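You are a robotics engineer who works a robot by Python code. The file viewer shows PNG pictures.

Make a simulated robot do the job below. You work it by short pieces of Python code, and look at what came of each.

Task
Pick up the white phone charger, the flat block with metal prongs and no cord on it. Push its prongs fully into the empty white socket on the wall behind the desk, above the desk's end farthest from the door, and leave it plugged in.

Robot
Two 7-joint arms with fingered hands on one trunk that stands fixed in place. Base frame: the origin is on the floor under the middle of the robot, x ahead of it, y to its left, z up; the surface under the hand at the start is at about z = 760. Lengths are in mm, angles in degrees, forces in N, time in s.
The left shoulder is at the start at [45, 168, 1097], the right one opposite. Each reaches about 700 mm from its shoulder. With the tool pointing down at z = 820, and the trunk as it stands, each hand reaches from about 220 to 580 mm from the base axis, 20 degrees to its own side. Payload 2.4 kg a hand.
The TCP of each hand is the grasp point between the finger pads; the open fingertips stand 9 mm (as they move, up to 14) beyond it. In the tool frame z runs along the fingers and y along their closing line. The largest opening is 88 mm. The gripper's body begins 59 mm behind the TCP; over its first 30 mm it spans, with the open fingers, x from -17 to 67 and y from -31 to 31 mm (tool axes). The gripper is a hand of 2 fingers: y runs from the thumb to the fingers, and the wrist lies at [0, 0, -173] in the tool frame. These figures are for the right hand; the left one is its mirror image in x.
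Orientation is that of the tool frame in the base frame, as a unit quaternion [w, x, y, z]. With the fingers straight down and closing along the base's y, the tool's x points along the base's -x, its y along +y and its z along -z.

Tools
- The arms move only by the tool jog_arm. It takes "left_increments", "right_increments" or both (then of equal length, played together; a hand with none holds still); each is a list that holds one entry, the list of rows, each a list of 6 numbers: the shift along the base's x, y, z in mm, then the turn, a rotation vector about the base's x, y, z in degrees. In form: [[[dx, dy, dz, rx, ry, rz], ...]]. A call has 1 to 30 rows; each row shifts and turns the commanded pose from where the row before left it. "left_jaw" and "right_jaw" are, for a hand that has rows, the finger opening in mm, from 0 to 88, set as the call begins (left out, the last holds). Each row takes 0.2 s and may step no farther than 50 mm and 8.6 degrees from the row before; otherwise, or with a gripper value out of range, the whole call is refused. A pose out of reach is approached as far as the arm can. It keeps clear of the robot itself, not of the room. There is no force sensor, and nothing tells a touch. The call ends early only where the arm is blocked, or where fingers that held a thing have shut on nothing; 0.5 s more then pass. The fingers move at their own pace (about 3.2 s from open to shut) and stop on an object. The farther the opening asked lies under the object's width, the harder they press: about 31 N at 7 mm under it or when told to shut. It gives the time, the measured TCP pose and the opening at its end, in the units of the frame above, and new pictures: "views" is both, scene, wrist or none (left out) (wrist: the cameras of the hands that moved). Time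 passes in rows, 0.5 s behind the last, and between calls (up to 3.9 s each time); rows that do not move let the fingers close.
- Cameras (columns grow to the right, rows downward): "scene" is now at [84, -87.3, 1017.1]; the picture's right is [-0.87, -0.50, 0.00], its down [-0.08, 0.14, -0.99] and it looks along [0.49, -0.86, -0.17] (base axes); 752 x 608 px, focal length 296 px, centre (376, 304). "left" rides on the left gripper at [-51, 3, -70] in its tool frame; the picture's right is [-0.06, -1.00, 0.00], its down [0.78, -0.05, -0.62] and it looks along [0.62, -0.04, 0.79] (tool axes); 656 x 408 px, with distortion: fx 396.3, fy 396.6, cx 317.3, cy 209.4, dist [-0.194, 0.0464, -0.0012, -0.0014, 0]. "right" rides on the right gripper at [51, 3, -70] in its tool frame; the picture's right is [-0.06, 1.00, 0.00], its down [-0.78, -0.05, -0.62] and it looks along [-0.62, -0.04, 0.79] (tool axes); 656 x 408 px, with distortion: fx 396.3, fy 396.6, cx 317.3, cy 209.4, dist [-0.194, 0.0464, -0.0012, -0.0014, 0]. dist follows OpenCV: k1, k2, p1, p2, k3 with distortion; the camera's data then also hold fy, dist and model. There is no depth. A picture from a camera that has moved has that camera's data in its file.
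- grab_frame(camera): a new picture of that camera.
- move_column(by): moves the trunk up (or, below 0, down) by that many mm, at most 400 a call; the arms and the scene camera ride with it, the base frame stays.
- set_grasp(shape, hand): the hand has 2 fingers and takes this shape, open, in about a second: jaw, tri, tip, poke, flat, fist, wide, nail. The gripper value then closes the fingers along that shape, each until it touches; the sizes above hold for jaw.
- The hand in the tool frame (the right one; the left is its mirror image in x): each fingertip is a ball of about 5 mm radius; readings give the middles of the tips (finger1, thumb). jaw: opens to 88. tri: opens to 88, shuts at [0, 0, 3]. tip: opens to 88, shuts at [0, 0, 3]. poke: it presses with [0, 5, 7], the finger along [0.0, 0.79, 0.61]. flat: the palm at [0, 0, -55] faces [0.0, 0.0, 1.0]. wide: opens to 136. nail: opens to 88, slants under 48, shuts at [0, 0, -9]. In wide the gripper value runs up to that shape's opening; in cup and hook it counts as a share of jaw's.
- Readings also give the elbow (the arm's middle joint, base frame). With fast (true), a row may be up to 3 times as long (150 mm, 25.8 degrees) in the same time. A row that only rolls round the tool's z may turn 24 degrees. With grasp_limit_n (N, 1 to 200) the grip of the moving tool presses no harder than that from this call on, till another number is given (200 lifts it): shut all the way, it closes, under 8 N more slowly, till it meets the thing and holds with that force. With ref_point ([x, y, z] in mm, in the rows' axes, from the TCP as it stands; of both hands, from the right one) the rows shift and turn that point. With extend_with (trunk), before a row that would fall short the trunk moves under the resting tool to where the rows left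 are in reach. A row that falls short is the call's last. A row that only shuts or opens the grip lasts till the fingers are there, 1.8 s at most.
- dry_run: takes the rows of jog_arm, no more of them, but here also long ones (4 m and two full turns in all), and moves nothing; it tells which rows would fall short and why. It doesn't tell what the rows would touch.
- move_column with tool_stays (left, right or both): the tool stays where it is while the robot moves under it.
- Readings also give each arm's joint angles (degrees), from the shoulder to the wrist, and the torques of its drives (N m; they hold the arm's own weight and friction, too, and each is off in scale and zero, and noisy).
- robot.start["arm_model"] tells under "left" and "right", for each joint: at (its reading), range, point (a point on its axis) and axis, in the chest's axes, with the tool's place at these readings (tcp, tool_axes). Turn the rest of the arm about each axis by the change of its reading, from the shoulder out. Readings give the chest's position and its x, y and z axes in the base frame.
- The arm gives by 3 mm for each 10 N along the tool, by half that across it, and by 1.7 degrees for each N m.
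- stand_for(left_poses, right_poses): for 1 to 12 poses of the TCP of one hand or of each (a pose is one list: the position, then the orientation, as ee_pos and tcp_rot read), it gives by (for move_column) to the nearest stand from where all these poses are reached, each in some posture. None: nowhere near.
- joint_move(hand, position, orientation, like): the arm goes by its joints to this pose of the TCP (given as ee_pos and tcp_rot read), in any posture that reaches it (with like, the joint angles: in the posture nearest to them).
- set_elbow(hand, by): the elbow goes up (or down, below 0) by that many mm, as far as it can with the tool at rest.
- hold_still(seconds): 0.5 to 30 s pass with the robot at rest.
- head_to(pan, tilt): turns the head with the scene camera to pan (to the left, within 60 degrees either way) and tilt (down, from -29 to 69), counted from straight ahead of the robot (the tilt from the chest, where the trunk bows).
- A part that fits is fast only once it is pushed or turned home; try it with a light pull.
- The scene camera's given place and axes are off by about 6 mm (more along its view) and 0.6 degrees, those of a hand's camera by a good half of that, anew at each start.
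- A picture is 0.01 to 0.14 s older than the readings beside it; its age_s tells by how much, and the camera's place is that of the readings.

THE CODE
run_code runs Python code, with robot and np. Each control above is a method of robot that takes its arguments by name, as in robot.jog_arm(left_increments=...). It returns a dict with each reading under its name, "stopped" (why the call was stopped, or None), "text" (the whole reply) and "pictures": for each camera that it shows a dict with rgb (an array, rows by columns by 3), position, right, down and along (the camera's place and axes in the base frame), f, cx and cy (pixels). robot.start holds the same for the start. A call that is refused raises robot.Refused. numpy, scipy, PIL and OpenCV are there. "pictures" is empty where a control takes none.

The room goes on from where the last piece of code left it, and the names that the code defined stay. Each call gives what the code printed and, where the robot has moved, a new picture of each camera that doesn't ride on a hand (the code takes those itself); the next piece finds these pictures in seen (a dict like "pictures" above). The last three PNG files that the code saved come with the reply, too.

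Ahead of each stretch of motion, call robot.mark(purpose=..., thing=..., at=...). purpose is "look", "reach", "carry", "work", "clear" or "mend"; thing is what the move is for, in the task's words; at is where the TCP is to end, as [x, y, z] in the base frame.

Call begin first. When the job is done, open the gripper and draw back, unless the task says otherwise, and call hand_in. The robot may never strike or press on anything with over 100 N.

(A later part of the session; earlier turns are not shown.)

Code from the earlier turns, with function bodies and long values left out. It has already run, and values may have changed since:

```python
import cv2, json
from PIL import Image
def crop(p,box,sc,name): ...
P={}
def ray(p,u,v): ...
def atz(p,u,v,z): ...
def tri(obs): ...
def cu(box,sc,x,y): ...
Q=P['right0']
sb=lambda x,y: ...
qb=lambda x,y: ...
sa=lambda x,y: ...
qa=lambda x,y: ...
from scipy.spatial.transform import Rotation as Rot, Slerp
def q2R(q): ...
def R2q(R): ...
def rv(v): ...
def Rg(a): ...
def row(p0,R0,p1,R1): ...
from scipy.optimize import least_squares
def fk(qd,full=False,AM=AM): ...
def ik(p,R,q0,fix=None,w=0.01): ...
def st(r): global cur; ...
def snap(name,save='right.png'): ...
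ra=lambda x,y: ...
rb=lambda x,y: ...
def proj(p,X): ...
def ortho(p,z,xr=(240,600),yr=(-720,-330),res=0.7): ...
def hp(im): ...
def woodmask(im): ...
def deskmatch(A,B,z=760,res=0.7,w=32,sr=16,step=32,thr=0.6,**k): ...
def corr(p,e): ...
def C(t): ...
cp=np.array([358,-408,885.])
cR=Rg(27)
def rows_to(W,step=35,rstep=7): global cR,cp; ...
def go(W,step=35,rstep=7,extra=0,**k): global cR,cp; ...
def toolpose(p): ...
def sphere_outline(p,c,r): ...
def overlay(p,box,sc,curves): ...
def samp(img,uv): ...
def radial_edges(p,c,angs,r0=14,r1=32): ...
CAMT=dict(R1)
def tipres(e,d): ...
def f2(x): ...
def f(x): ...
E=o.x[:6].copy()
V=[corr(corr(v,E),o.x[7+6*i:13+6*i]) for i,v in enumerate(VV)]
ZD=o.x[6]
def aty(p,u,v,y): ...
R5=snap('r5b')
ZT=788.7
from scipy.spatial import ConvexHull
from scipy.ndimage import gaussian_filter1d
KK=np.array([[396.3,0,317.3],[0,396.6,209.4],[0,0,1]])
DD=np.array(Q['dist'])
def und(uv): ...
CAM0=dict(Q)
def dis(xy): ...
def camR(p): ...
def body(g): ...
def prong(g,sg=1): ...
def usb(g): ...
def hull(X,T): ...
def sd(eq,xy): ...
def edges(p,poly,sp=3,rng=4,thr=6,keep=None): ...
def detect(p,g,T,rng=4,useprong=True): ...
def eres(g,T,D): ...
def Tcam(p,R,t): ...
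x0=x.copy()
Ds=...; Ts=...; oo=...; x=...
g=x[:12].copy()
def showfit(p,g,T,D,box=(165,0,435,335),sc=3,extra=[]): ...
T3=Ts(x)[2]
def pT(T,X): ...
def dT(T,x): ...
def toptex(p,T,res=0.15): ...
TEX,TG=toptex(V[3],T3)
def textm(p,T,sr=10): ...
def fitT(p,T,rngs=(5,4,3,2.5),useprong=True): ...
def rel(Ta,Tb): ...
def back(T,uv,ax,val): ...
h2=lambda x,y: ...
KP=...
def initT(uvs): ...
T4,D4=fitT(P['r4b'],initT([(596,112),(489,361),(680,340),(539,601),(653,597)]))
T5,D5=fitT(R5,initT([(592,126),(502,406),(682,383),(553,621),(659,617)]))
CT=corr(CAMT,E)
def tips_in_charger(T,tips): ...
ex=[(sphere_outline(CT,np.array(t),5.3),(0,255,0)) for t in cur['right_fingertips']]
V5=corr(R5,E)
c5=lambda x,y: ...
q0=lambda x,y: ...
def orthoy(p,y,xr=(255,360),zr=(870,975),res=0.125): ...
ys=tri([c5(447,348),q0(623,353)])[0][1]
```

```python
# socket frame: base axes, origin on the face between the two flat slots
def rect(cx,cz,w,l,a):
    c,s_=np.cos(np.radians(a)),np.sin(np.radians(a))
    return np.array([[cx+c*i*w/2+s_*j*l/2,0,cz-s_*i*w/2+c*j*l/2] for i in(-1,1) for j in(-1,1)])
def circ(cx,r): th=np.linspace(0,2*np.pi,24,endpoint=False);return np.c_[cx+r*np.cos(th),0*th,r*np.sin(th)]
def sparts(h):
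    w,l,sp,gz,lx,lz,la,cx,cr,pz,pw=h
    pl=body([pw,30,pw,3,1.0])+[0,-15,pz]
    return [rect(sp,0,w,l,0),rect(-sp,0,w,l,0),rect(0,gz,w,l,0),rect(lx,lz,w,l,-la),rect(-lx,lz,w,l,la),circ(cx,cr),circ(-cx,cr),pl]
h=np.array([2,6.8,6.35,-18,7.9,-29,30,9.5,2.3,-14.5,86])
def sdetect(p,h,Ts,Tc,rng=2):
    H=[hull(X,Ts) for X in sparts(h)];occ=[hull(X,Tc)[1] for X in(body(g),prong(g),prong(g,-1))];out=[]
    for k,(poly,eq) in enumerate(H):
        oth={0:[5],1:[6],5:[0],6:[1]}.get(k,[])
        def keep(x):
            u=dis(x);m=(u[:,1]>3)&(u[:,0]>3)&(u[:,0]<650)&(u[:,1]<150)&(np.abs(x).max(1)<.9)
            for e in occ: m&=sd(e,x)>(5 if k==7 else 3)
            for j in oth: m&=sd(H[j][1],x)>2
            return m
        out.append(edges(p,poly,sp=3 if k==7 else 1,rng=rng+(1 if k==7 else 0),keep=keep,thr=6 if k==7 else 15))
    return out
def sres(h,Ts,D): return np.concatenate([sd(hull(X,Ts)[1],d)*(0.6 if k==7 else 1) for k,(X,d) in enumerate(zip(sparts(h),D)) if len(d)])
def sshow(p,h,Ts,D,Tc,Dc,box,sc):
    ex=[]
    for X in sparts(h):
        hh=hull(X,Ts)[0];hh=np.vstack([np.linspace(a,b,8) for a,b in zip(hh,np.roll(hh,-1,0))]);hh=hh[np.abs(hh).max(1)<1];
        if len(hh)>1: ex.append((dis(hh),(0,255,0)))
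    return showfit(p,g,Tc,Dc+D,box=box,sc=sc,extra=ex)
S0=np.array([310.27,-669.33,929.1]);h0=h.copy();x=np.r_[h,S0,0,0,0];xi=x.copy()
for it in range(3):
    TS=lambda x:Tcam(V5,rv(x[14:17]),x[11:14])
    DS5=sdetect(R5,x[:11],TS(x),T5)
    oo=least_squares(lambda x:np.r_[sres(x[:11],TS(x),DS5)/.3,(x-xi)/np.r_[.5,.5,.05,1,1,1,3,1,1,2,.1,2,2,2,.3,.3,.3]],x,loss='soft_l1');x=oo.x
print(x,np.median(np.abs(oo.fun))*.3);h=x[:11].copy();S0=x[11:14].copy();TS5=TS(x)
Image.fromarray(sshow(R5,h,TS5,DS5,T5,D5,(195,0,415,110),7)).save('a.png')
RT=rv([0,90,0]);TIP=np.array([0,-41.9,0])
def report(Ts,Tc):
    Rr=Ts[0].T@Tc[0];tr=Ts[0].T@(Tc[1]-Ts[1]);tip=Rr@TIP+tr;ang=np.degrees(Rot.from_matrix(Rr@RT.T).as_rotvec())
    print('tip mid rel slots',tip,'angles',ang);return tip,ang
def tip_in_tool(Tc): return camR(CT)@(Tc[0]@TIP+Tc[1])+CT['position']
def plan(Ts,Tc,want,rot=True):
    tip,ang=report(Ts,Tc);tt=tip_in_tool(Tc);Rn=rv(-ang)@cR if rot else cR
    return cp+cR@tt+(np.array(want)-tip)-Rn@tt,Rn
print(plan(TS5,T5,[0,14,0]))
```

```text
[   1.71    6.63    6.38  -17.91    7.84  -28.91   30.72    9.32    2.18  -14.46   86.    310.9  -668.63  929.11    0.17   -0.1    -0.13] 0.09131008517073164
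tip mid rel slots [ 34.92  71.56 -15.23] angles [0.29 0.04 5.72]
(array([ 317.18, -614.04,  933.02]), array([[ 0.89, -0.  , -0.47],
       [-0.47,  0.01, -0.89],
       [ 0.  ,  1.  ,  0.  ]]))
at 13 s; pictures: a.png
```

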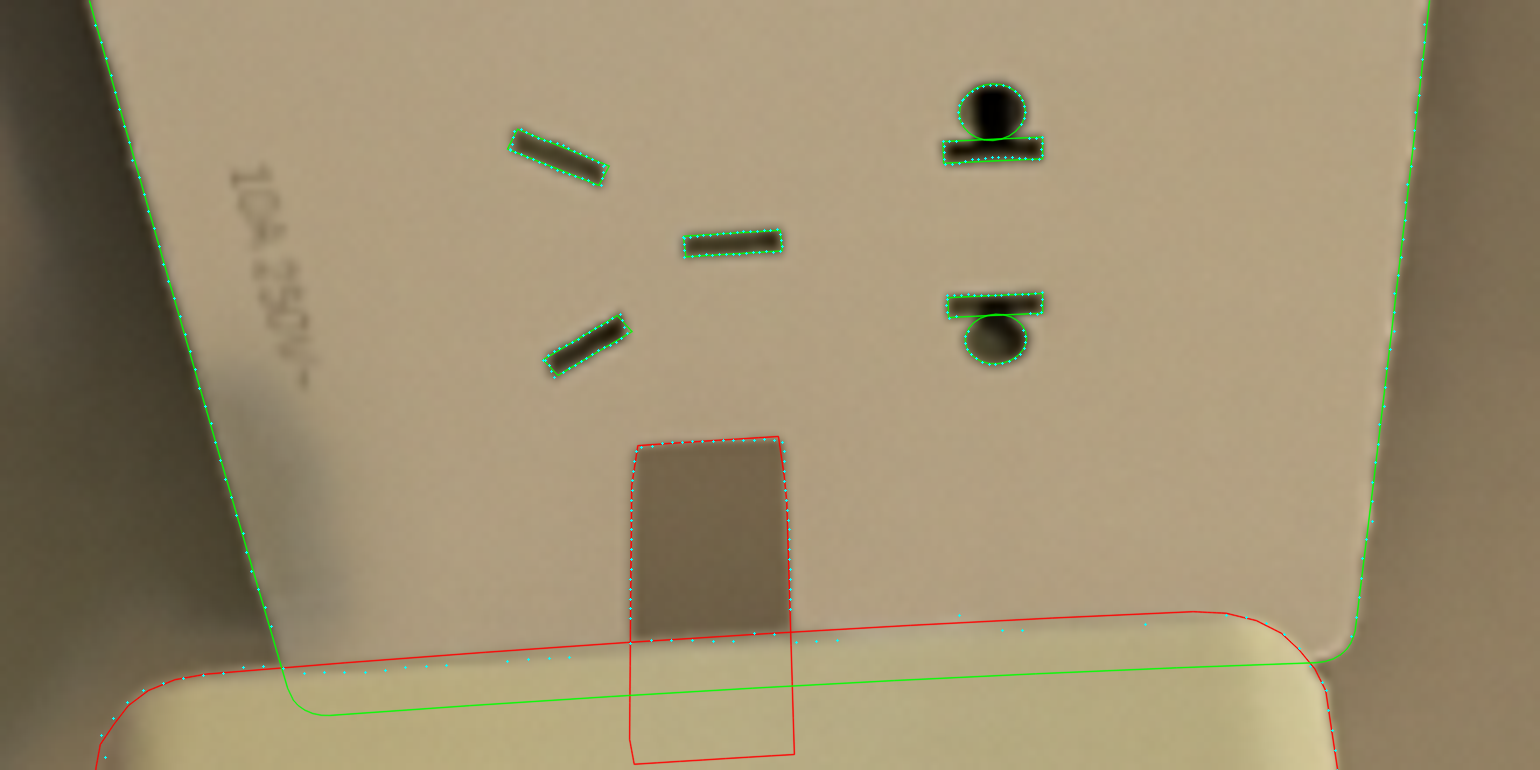

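```python
pn,Rn=plan(TS5,T5,[1,14,0])
robot.mark(purpose='carry',thing='white phone charger',at=[float(v) for v in pn])
r=go([(cp+(pn-cp)*.8,Rn),(pn,Rn)],step=12,rstep=2,extra=1)
def measure(name,Tc,useprong=True,box=(185,0,415,125),sc=6,fitS=True):
    p=snap(name);v=corr(p,E);Tc,Dc=fitT(p,Tc,rngs=(6,4,3,2.5),useprong=useprong)
    x=np.r_[S0,RS];xi=x.copy();TS=lambda x:Tcam(v,rv(x[3:]),x[:3])
    # coarse image shift from the dark slots
    gr=cv2.GaussianBlur(p['rgb'],(0,0),1);pts=np.vstack([np.vstack([X.mean(0),(X+X.mean(0))/2]) for X in sparts(h)[:5]]+[X[::4]*.5+X.mean(0)*.5 for X in sparts(h)[5:7]])
    best=min(((samp(gr,np.clip(pT(TS(x+[a,0,b,0,0,0]),pts),0,650)).mean(),a,b) for a in np.arange(-3,3.1,.5) for b in np.arange(-2,2.1,.5)));x=x+[best[1],0,best[2],0,0,0]
    for rng in(3,2,2):
        Ds=sdetect(p,h,TS(x),Tc,rng)
        oo=least_squares(lambda x:np.r_[sres(h,TS(x),Ds)/.3,(x-xi)/[.7,.7,.7,.15,.15,.15]],x,loss='soft_l1');x=oo.x
    print('socket',x,'med',round(np.median(np.abs(oo.fun))*.3,2),'sd',np.sqrt(np.diag(np.linalg.inv(oo.jac.T@oo.jac))));print('in hand vs r5',rel(T5,Tc))
    p['Tc'],p['Ts'],p['Ds'],p['Dc']=Tc,TS(x),Ds,Dc;report(TS(x),Tc)
    Image.fromarray(sshow(p,h,TS(x),Ds,Tc,Dc,box,sc)).save('a.png');return Tc,TS(x)
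RS=np.array([.1,-.1,-.1]);R5['Tc'],R5['Ts'],R5['Ds']=T5,TS5,DS5
Tc,Ts=measure('r6',T5)
```

```text
tip mid rel slots [ 34.92  71.56 -15.23] angles [0.29 0.04 5.72]
t 15.2 stop None pos [318.4, -614.3, 932.6] rot [0.688, 0.686, -0.167, -0.17] open 38.9 
 q [41.9, 25.5, 32.2, 56.4, 90.8, 77.3, -99.9] tau [7.19, 4.21, 0.33, 3.75, -0.37, -0.08, -0.04] elbow [202.6, -296.6, 918.1] tips [[0.1, 21.8, 2.8], [-0.3, -28.7, 3.4]]
 err [ 0.22 -0.26 -0.42  0.19  0.3   0.15]
r6 [ 396.6 -577.   934.4] [-0.91 -0.41 -0.04]
fit med px 0.19 text 5 sd [0.01 0.01 0.02 0.04 0.07 0.03]
socket [ 310.72 -670.01  928.96    0.     -0.09    0.08] med 0.18 sd [0.06 0.07 0.02 0.07 0.05 0.09]
in hand vs r5 [ 0.02  0.01  0.07 -0.11 -0.07 -0.06]
tip mid rel slots [ 1.76 14.04 -0.47] angles [ 0.21 -0.03  0.02]
at 15 s; pictures: scene, right.png, a.png
```

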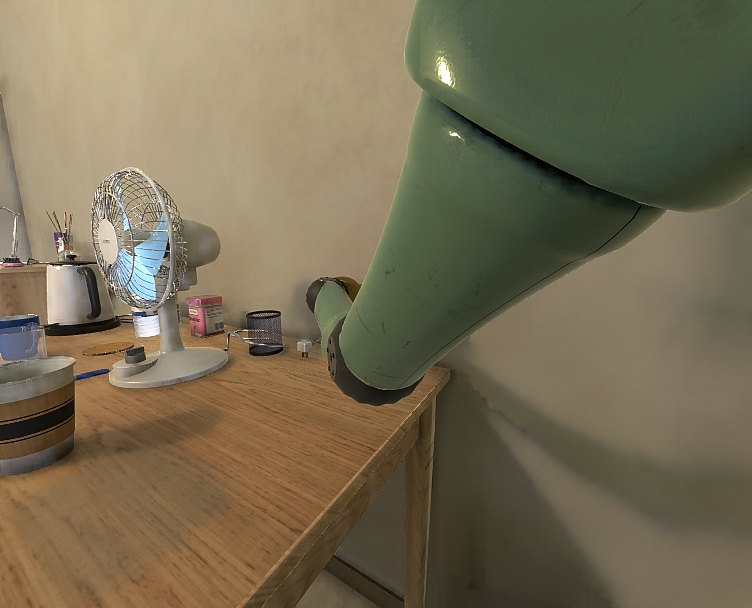

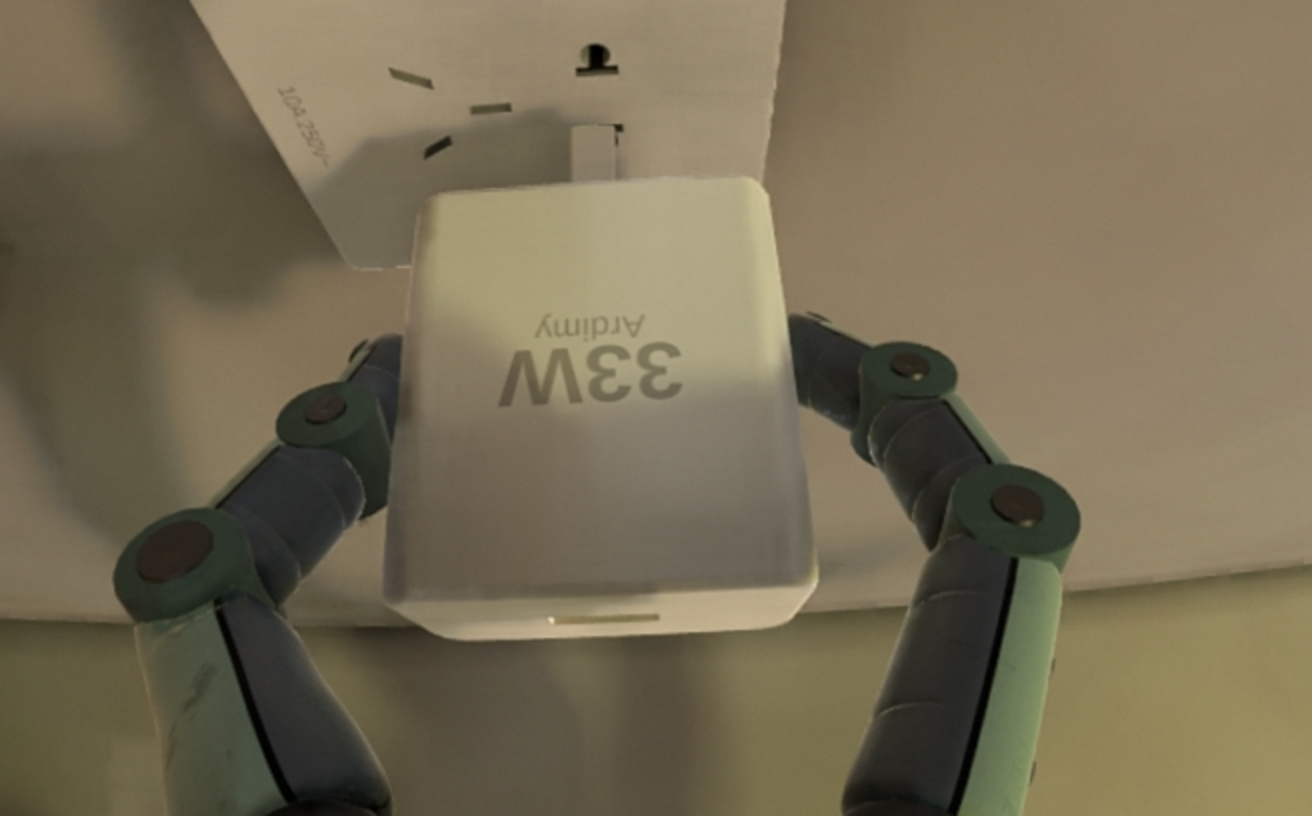

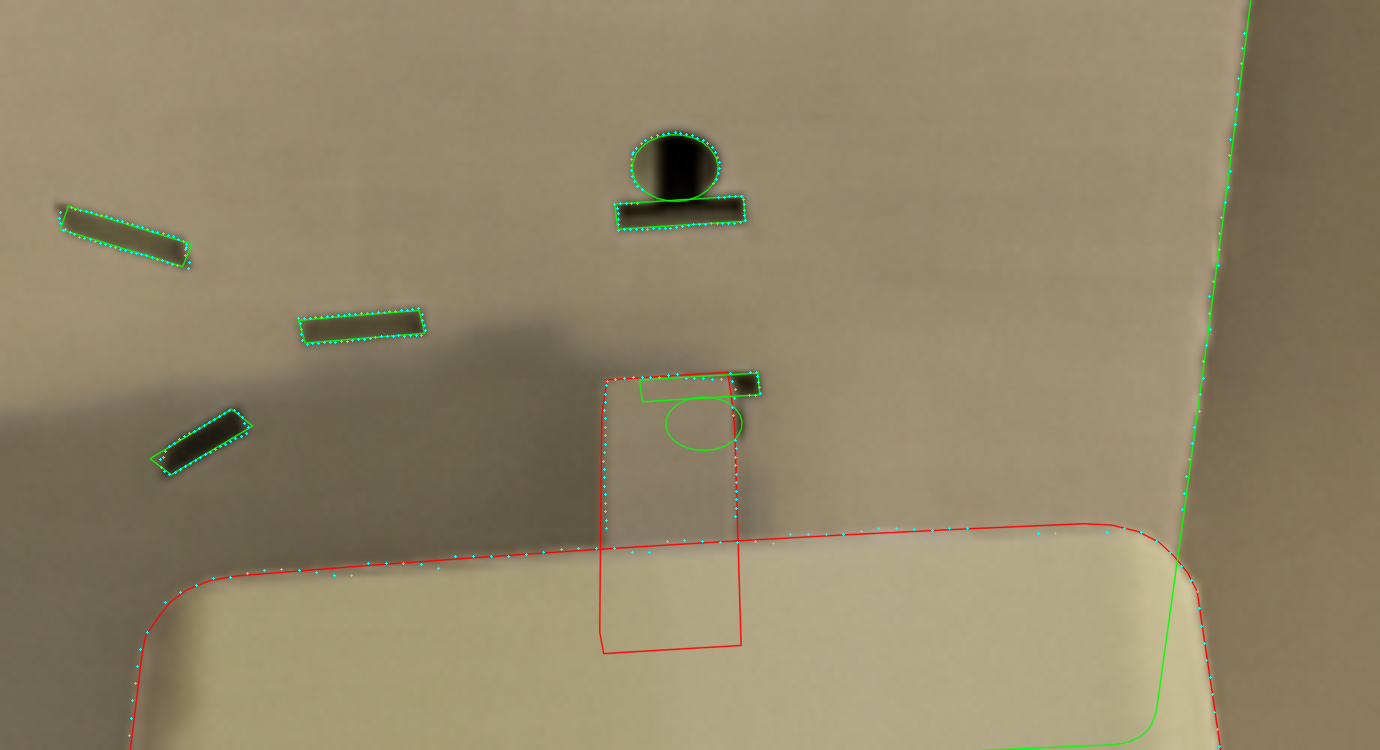

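```python
S0=np.array([310.6,-669.8,929.0]);RS=np.array([0.03,-.09,0.03])
pn=cp+[-2.0,-11.6,0.47]
robot.mark(purpose='carry',thing='white phone charger',at=[float(v) for v in pn])
r=go([(cp+[-1.7,-6.5,.4],cR),(pn,cR)],step=3.5,extra=1)
Tc,Ts=measure('r7',Tc,box=(225,20,345,105),sc=11)
```

```text
t 16.5 stop None pos [316.7, -626.4, 932.1] rot [0.688, 0.686, -0.168, -0.169] open 38.9 
 q [43.2, 27.4, 32.4, 52.9, 90.8, 76.1, -98.2] tau [7.51, 4.63, 0.39, 3.6, -0.35, -0.09, -0.03] elbow [204.2, -305.4, 930.0] tips [[0.1, 21.8, 2.8], [-0.3, -28.7, 3.4]]
 err [ 0.52 -0.76 -1.39  0.15  0.14  0.16]
r7 [ 394.3 -588.3  935.3] [-0.91 -0.41 -0.03]
fit med px 0.2 text 5 sd [0.01 0.01 0.02 0.05 0.07 0.03]
socket [ 310.42 -669.28  930.07    0.09   -0.09   -0.09] med 0.15 sd [0.06 0.06 0.02 0.07 0.06 0.08]
in hand vs r5 [ 0.03  0.02  0.11 -0.13 -0.13 -0.04]
tip mid rel slots [-0.33  2.14 -0.61] angles [ 0.1  -0.07  0.13]
at 17 s; pictures: scene, right.png, a.png
```

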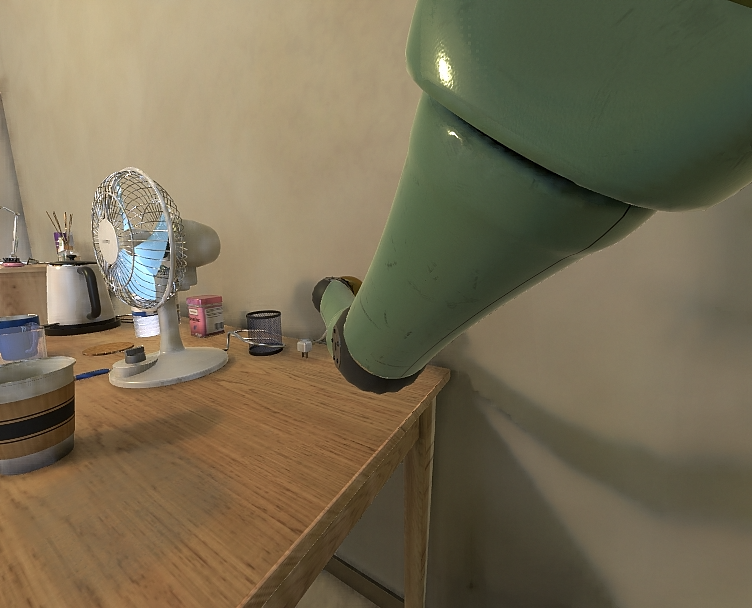

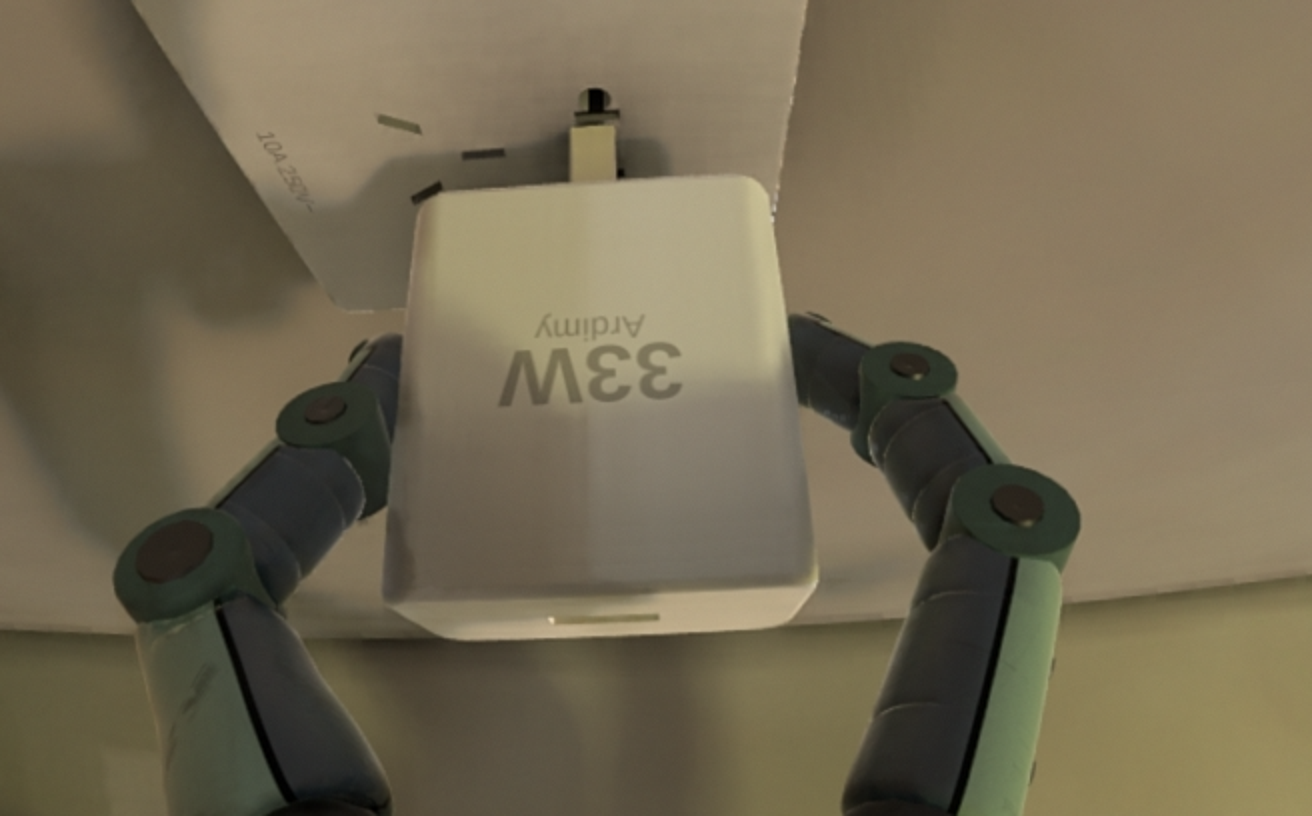

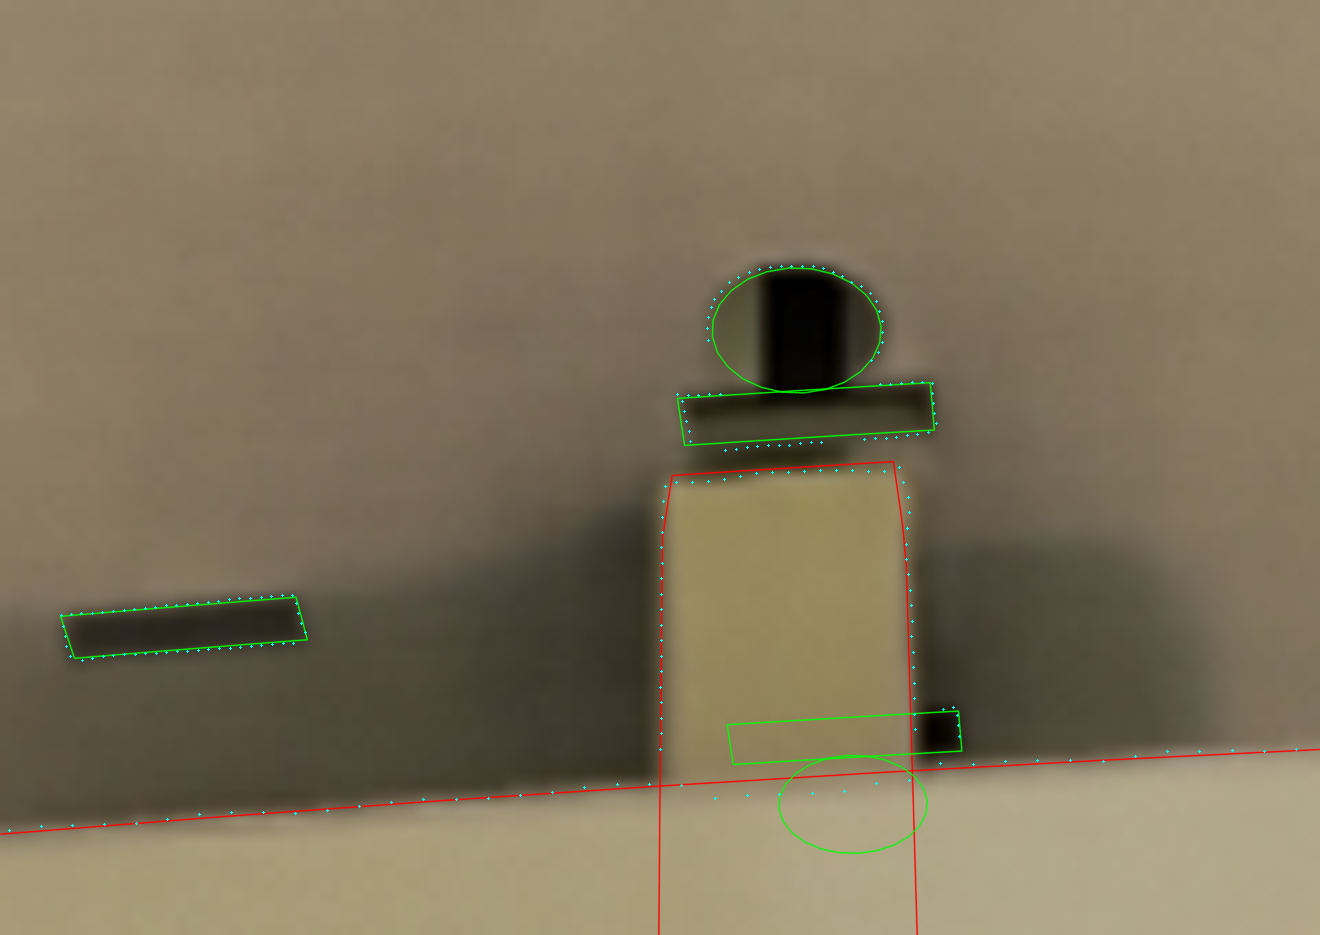

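```python
pn=cp+[0.1,-3.3,0.6]
robot.mark(purpose='work',thing='white phone charger',at=[float(v) for v in cp+[0.1,-18.2,0.6]])
r=go([(cp+[0.1,-1.0,.6],cR),(pn,cR)],step=1.2,extra=1)
Tc,Ts=measure('r8',Tc,useprong=False,box=(225,20,345,105),sc=11)
crop(P['r8'],(265,35,330,100),14,'b.png')
```

```text
t 17.5 stop None pos [316.5, -627.8, 934.3] rot [0.688, 0.686, -0.167, -0.17] open 38.9 
 q [43.6, 27.9, 32.4, 52.0, 90.8, 75.9, -97.9] tau [7.87, 5.56, 0.55, 3.41, -0.3, -0.34, 0.0] elbow [204.9, -308.5, 927.7] tips [[0.1, 21.8, 2.8], [-0.3, -28.7, 3.4]]
 err [0.22 1.14 0.21 0.19 0.3  0.15]
r8 [ 394.1 -589.7  935.7] [-0.91 -0.41 -0.03]
fit med px 0.1 text 5 sd [0.01 0.01 0.02 0.04 0.06 0.03]
socket [ 310.2  -668.55  929.56    0.03    0.08   -0.18] med 0.11 sd [0.06 0.06 0.02 0.06 0.06 0.08]
in hand vs r5 [ 0.17  0.33  0.17  0.12 -0.12 -0.1 ]
tip mid rel slots [-0.46  0.33  0.45] angles [ 0.01 -0.12 -0.05]
at 17 s; pictures: scene, right.png, a.png, b.png
```

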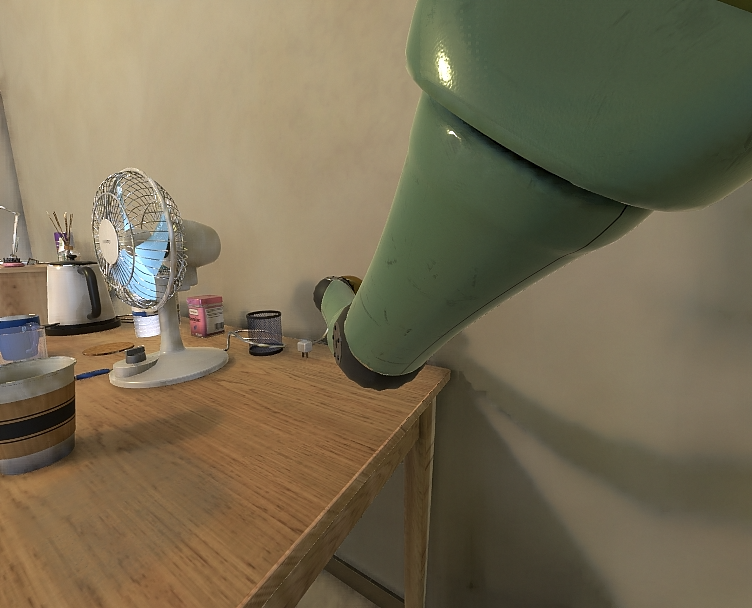

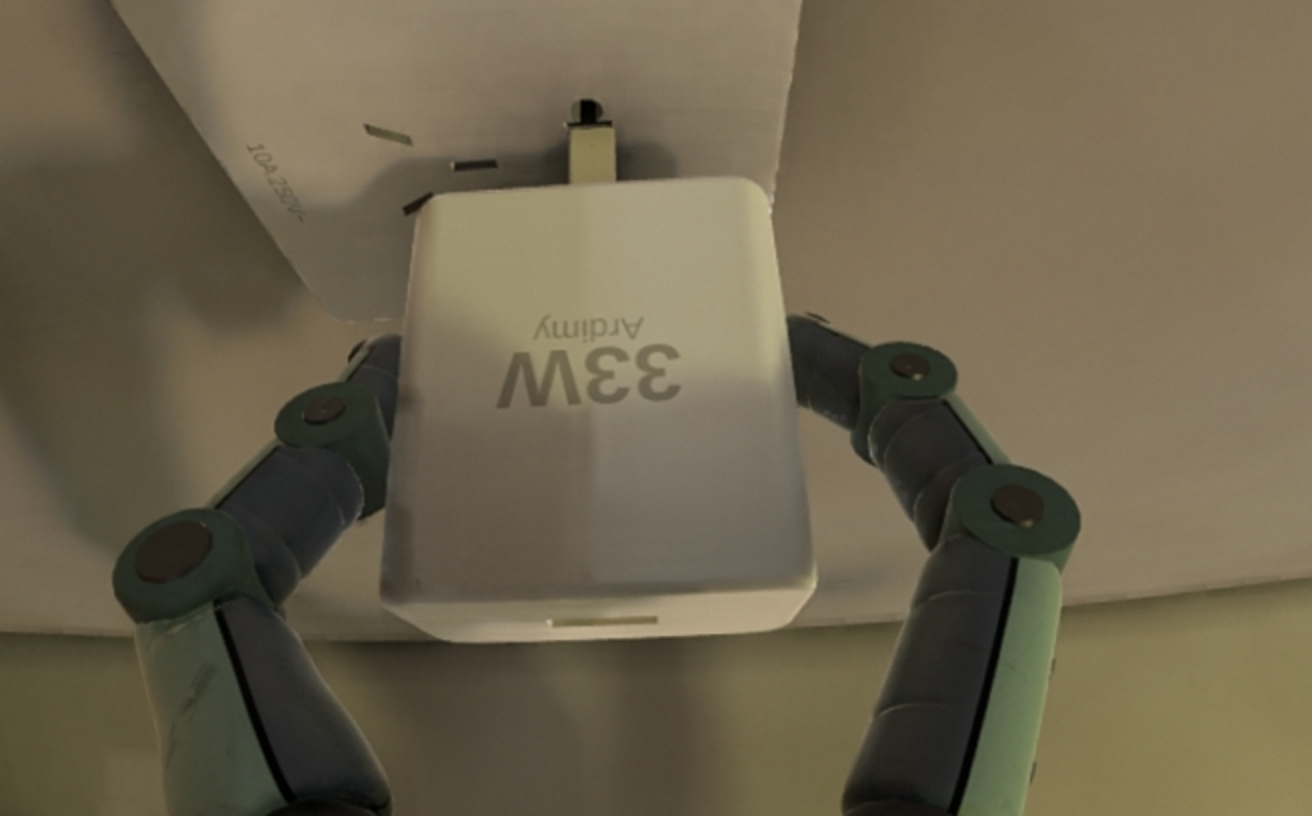

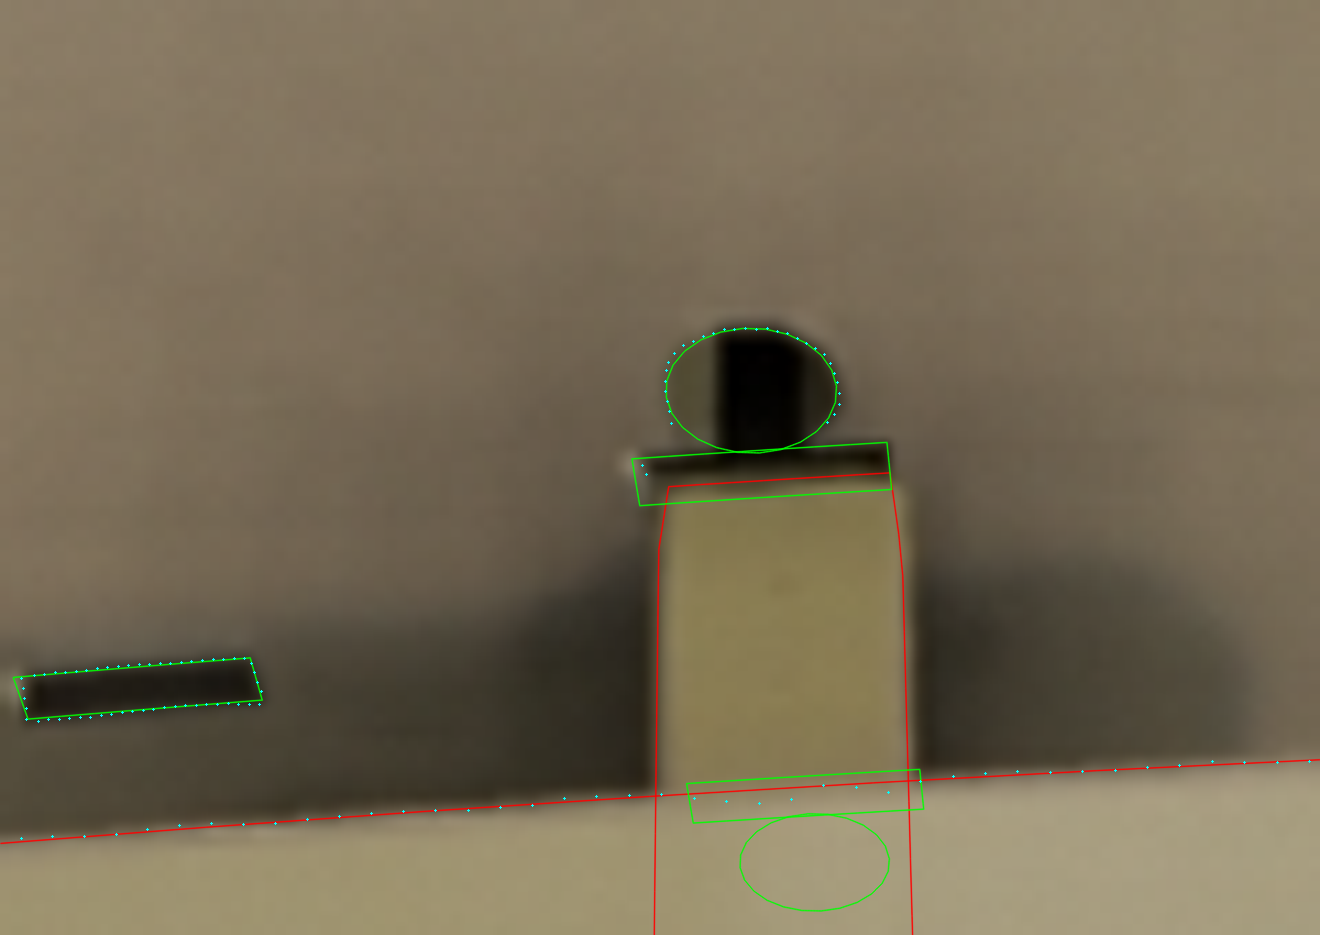

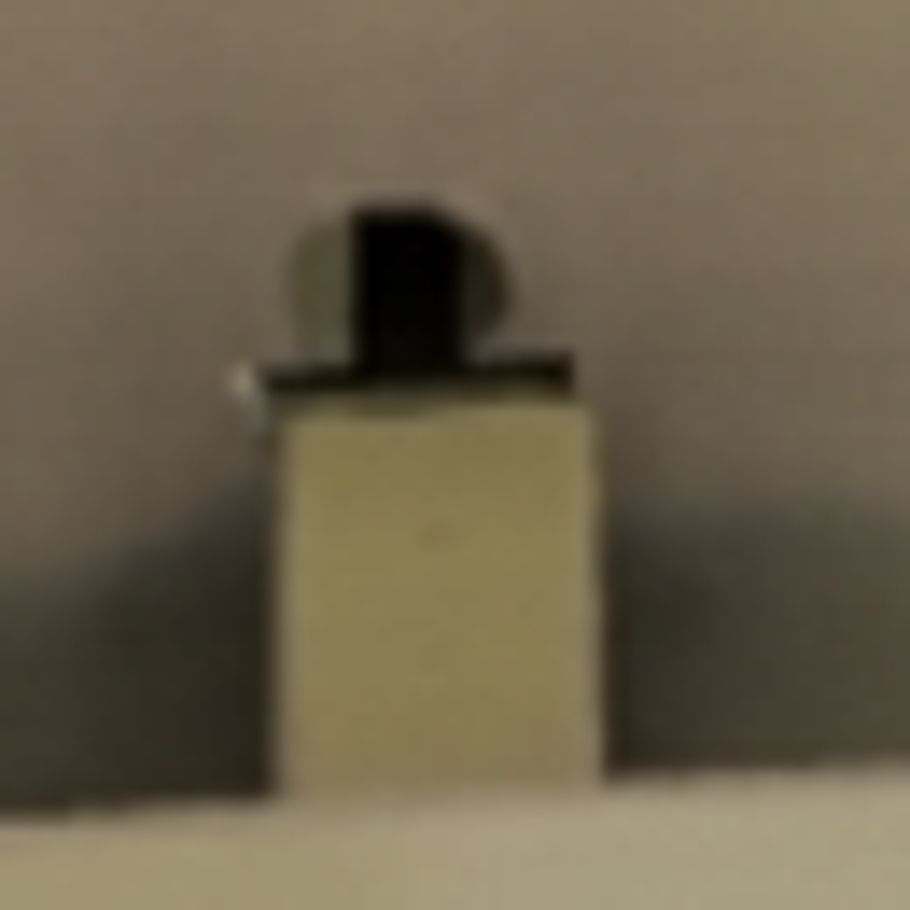

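```python
pn=cp+[1.0,0.9,-0.5]
robot.mark(purpose='work',thing='white phone charger',at=[float(v) for v in pn+[0,-16,0]])
r=go([(cp+[0.5,1.3,-.25],cR),(pn,cR)],step=2,extra=1)
Tc,Ts=measure('r9',Tc,useprong=False,box=(225,20,345,105),sc=11)
crop(P['r9'],(265,35,330,100),14,'b.png')
```

```text
t 18.1 stop None pos [317.3, -628.4, 932.5] rot [0.688, 0.686, -0.167, -0.17] open 38.9 
 q [43.9, 27.9, 32.3, 51.6, 90.6, 76.0, -97.7] tau [7.93, 5.11, 0.33, 3.58, -0.38, -0.21, -0.04] elbow [207.1, -306.3, 930.3] tips [[0.1, 21.8, 2.8], [-0.3, -28.7, 3.4]]
 err [ 0.02 -0.36 -1.09  0.19  0.3   0.15]
r9 [ 395.2 -590.3  934.7] [-0.91 -0.41 -0.03]
fit med px 0.1 text 5 sd [0.01 0.01 0.02 0.05 0.06 0.04]
socket [ 310.46 -669.3   928.92    0.1     0.01   -0.09] med 0.13 sd [0.06 0.06 0.02 0.07 0.06 0.08]
in hand vs r5 [ 0.23  0.36  0.21  1.22 -0.04  0.  ]
tip mid rel slots [-0.3   0.44 -0.18] angles [ 0.1  -0.03 -1.17]
at 18 s; pictures: scene, right.png, a.png, b.png
```

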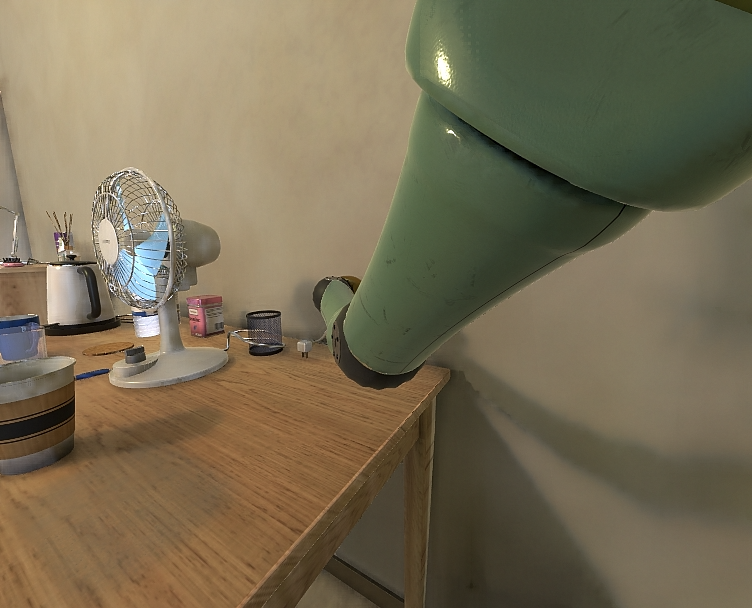

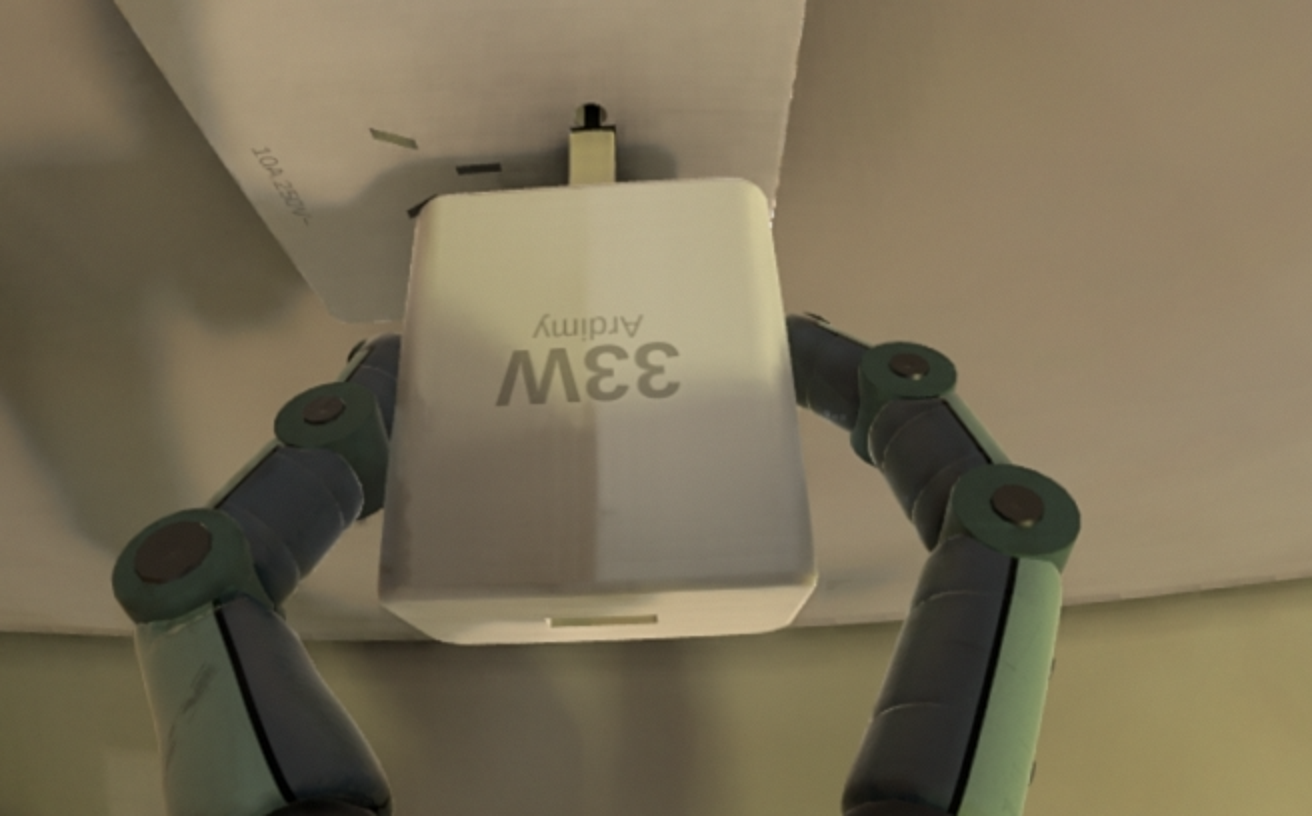

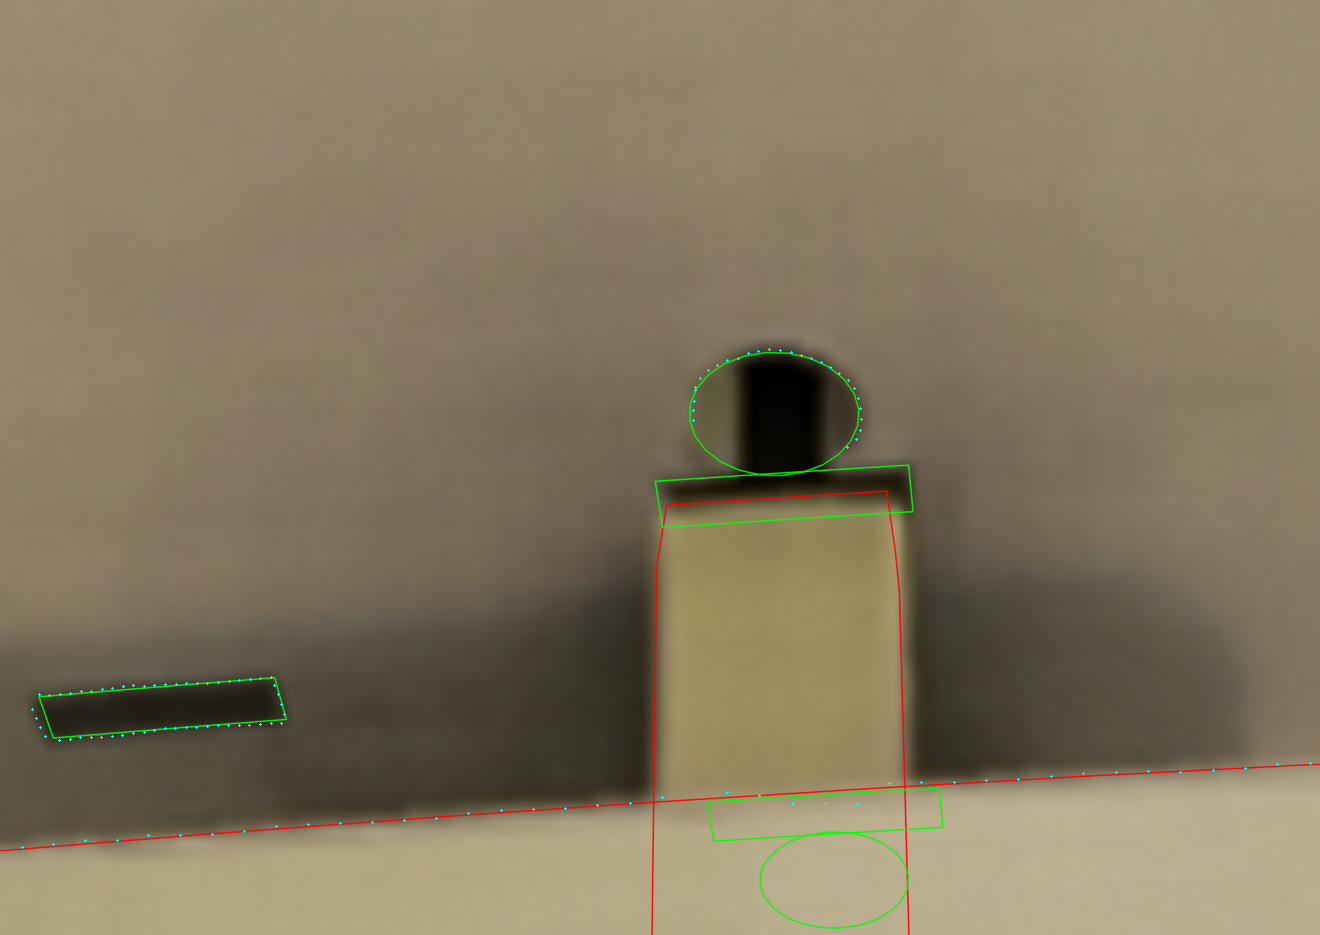

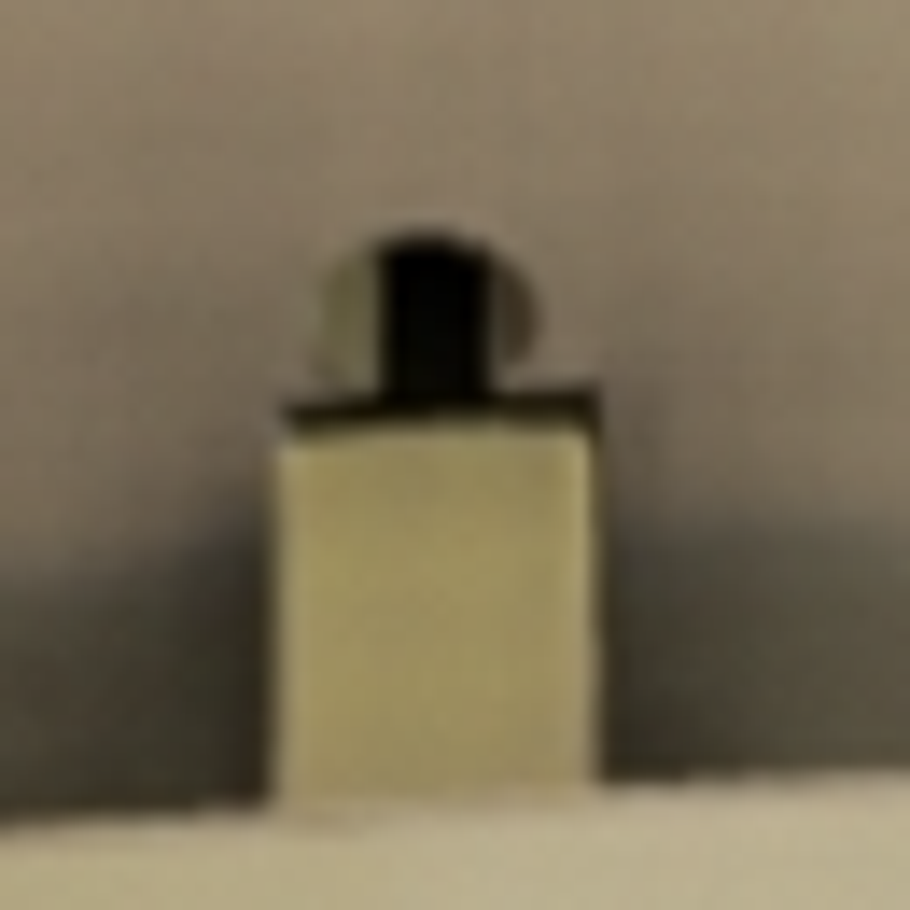

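```python
tt=tip_in_tool(Tc)
def tipmove(d,rot=(0,0,0)):
    Rn=rv(rot)@cR;return cp+cR@tt+np.array(d)-Rn@tt,Rn
r=go([tipmove([0,1.1,0]),tipmove([0.6,1.1,0.12],[0,0,1.1])],step=2,extra=1)
Tc,Ts=measure('r10',Tc,useprong=False,box=(225,20,345,105),sc=11)
crop(P['r10'],(265,35,330,100),14,'b.png')
```

```text
t 18.8 stop None pos [315.1, -627.0, 933.4] rot [0.69, 0.686, -0.163, -0.162] open 38.9 
 q [42.2, 27.2, 32.7, 54.4, 91.1, 75.1, -98.5] tau [7.3, 3.89, 0.43, 3.75, -0.32, -0.1, -0.07] elbow [201.7, -304.8, 923.3] tips [[0.1, 21.8, 2.8], [-0.3, -28.7, 3.4]]
 err [-2.   -0.2  -0.31 -0.04  0.02  0.04]
r10 [ 392.9 -588.   934.4] [-0.9  -0.43 -0.03]
fit med px 0.1 text 5 sd [0.01 0.01 0.02 0.04 0.06 0.03]
socket [ 310.03 -669.72  928.46   -0.05    0.09   -0.19] med 0.11 sd [0.06 0.07 0.02 0.07 0.06 0.08]
in hand vs r5 [ 0.23  0.08  0.13 -0.22 -0.12 -0.05]
tip mid rel slots [0.28 1.31 0.28] angles [-0.22 -0.4   1.4 ]
at 19 s; pictures: scene, right.png, a.png, b.png
```

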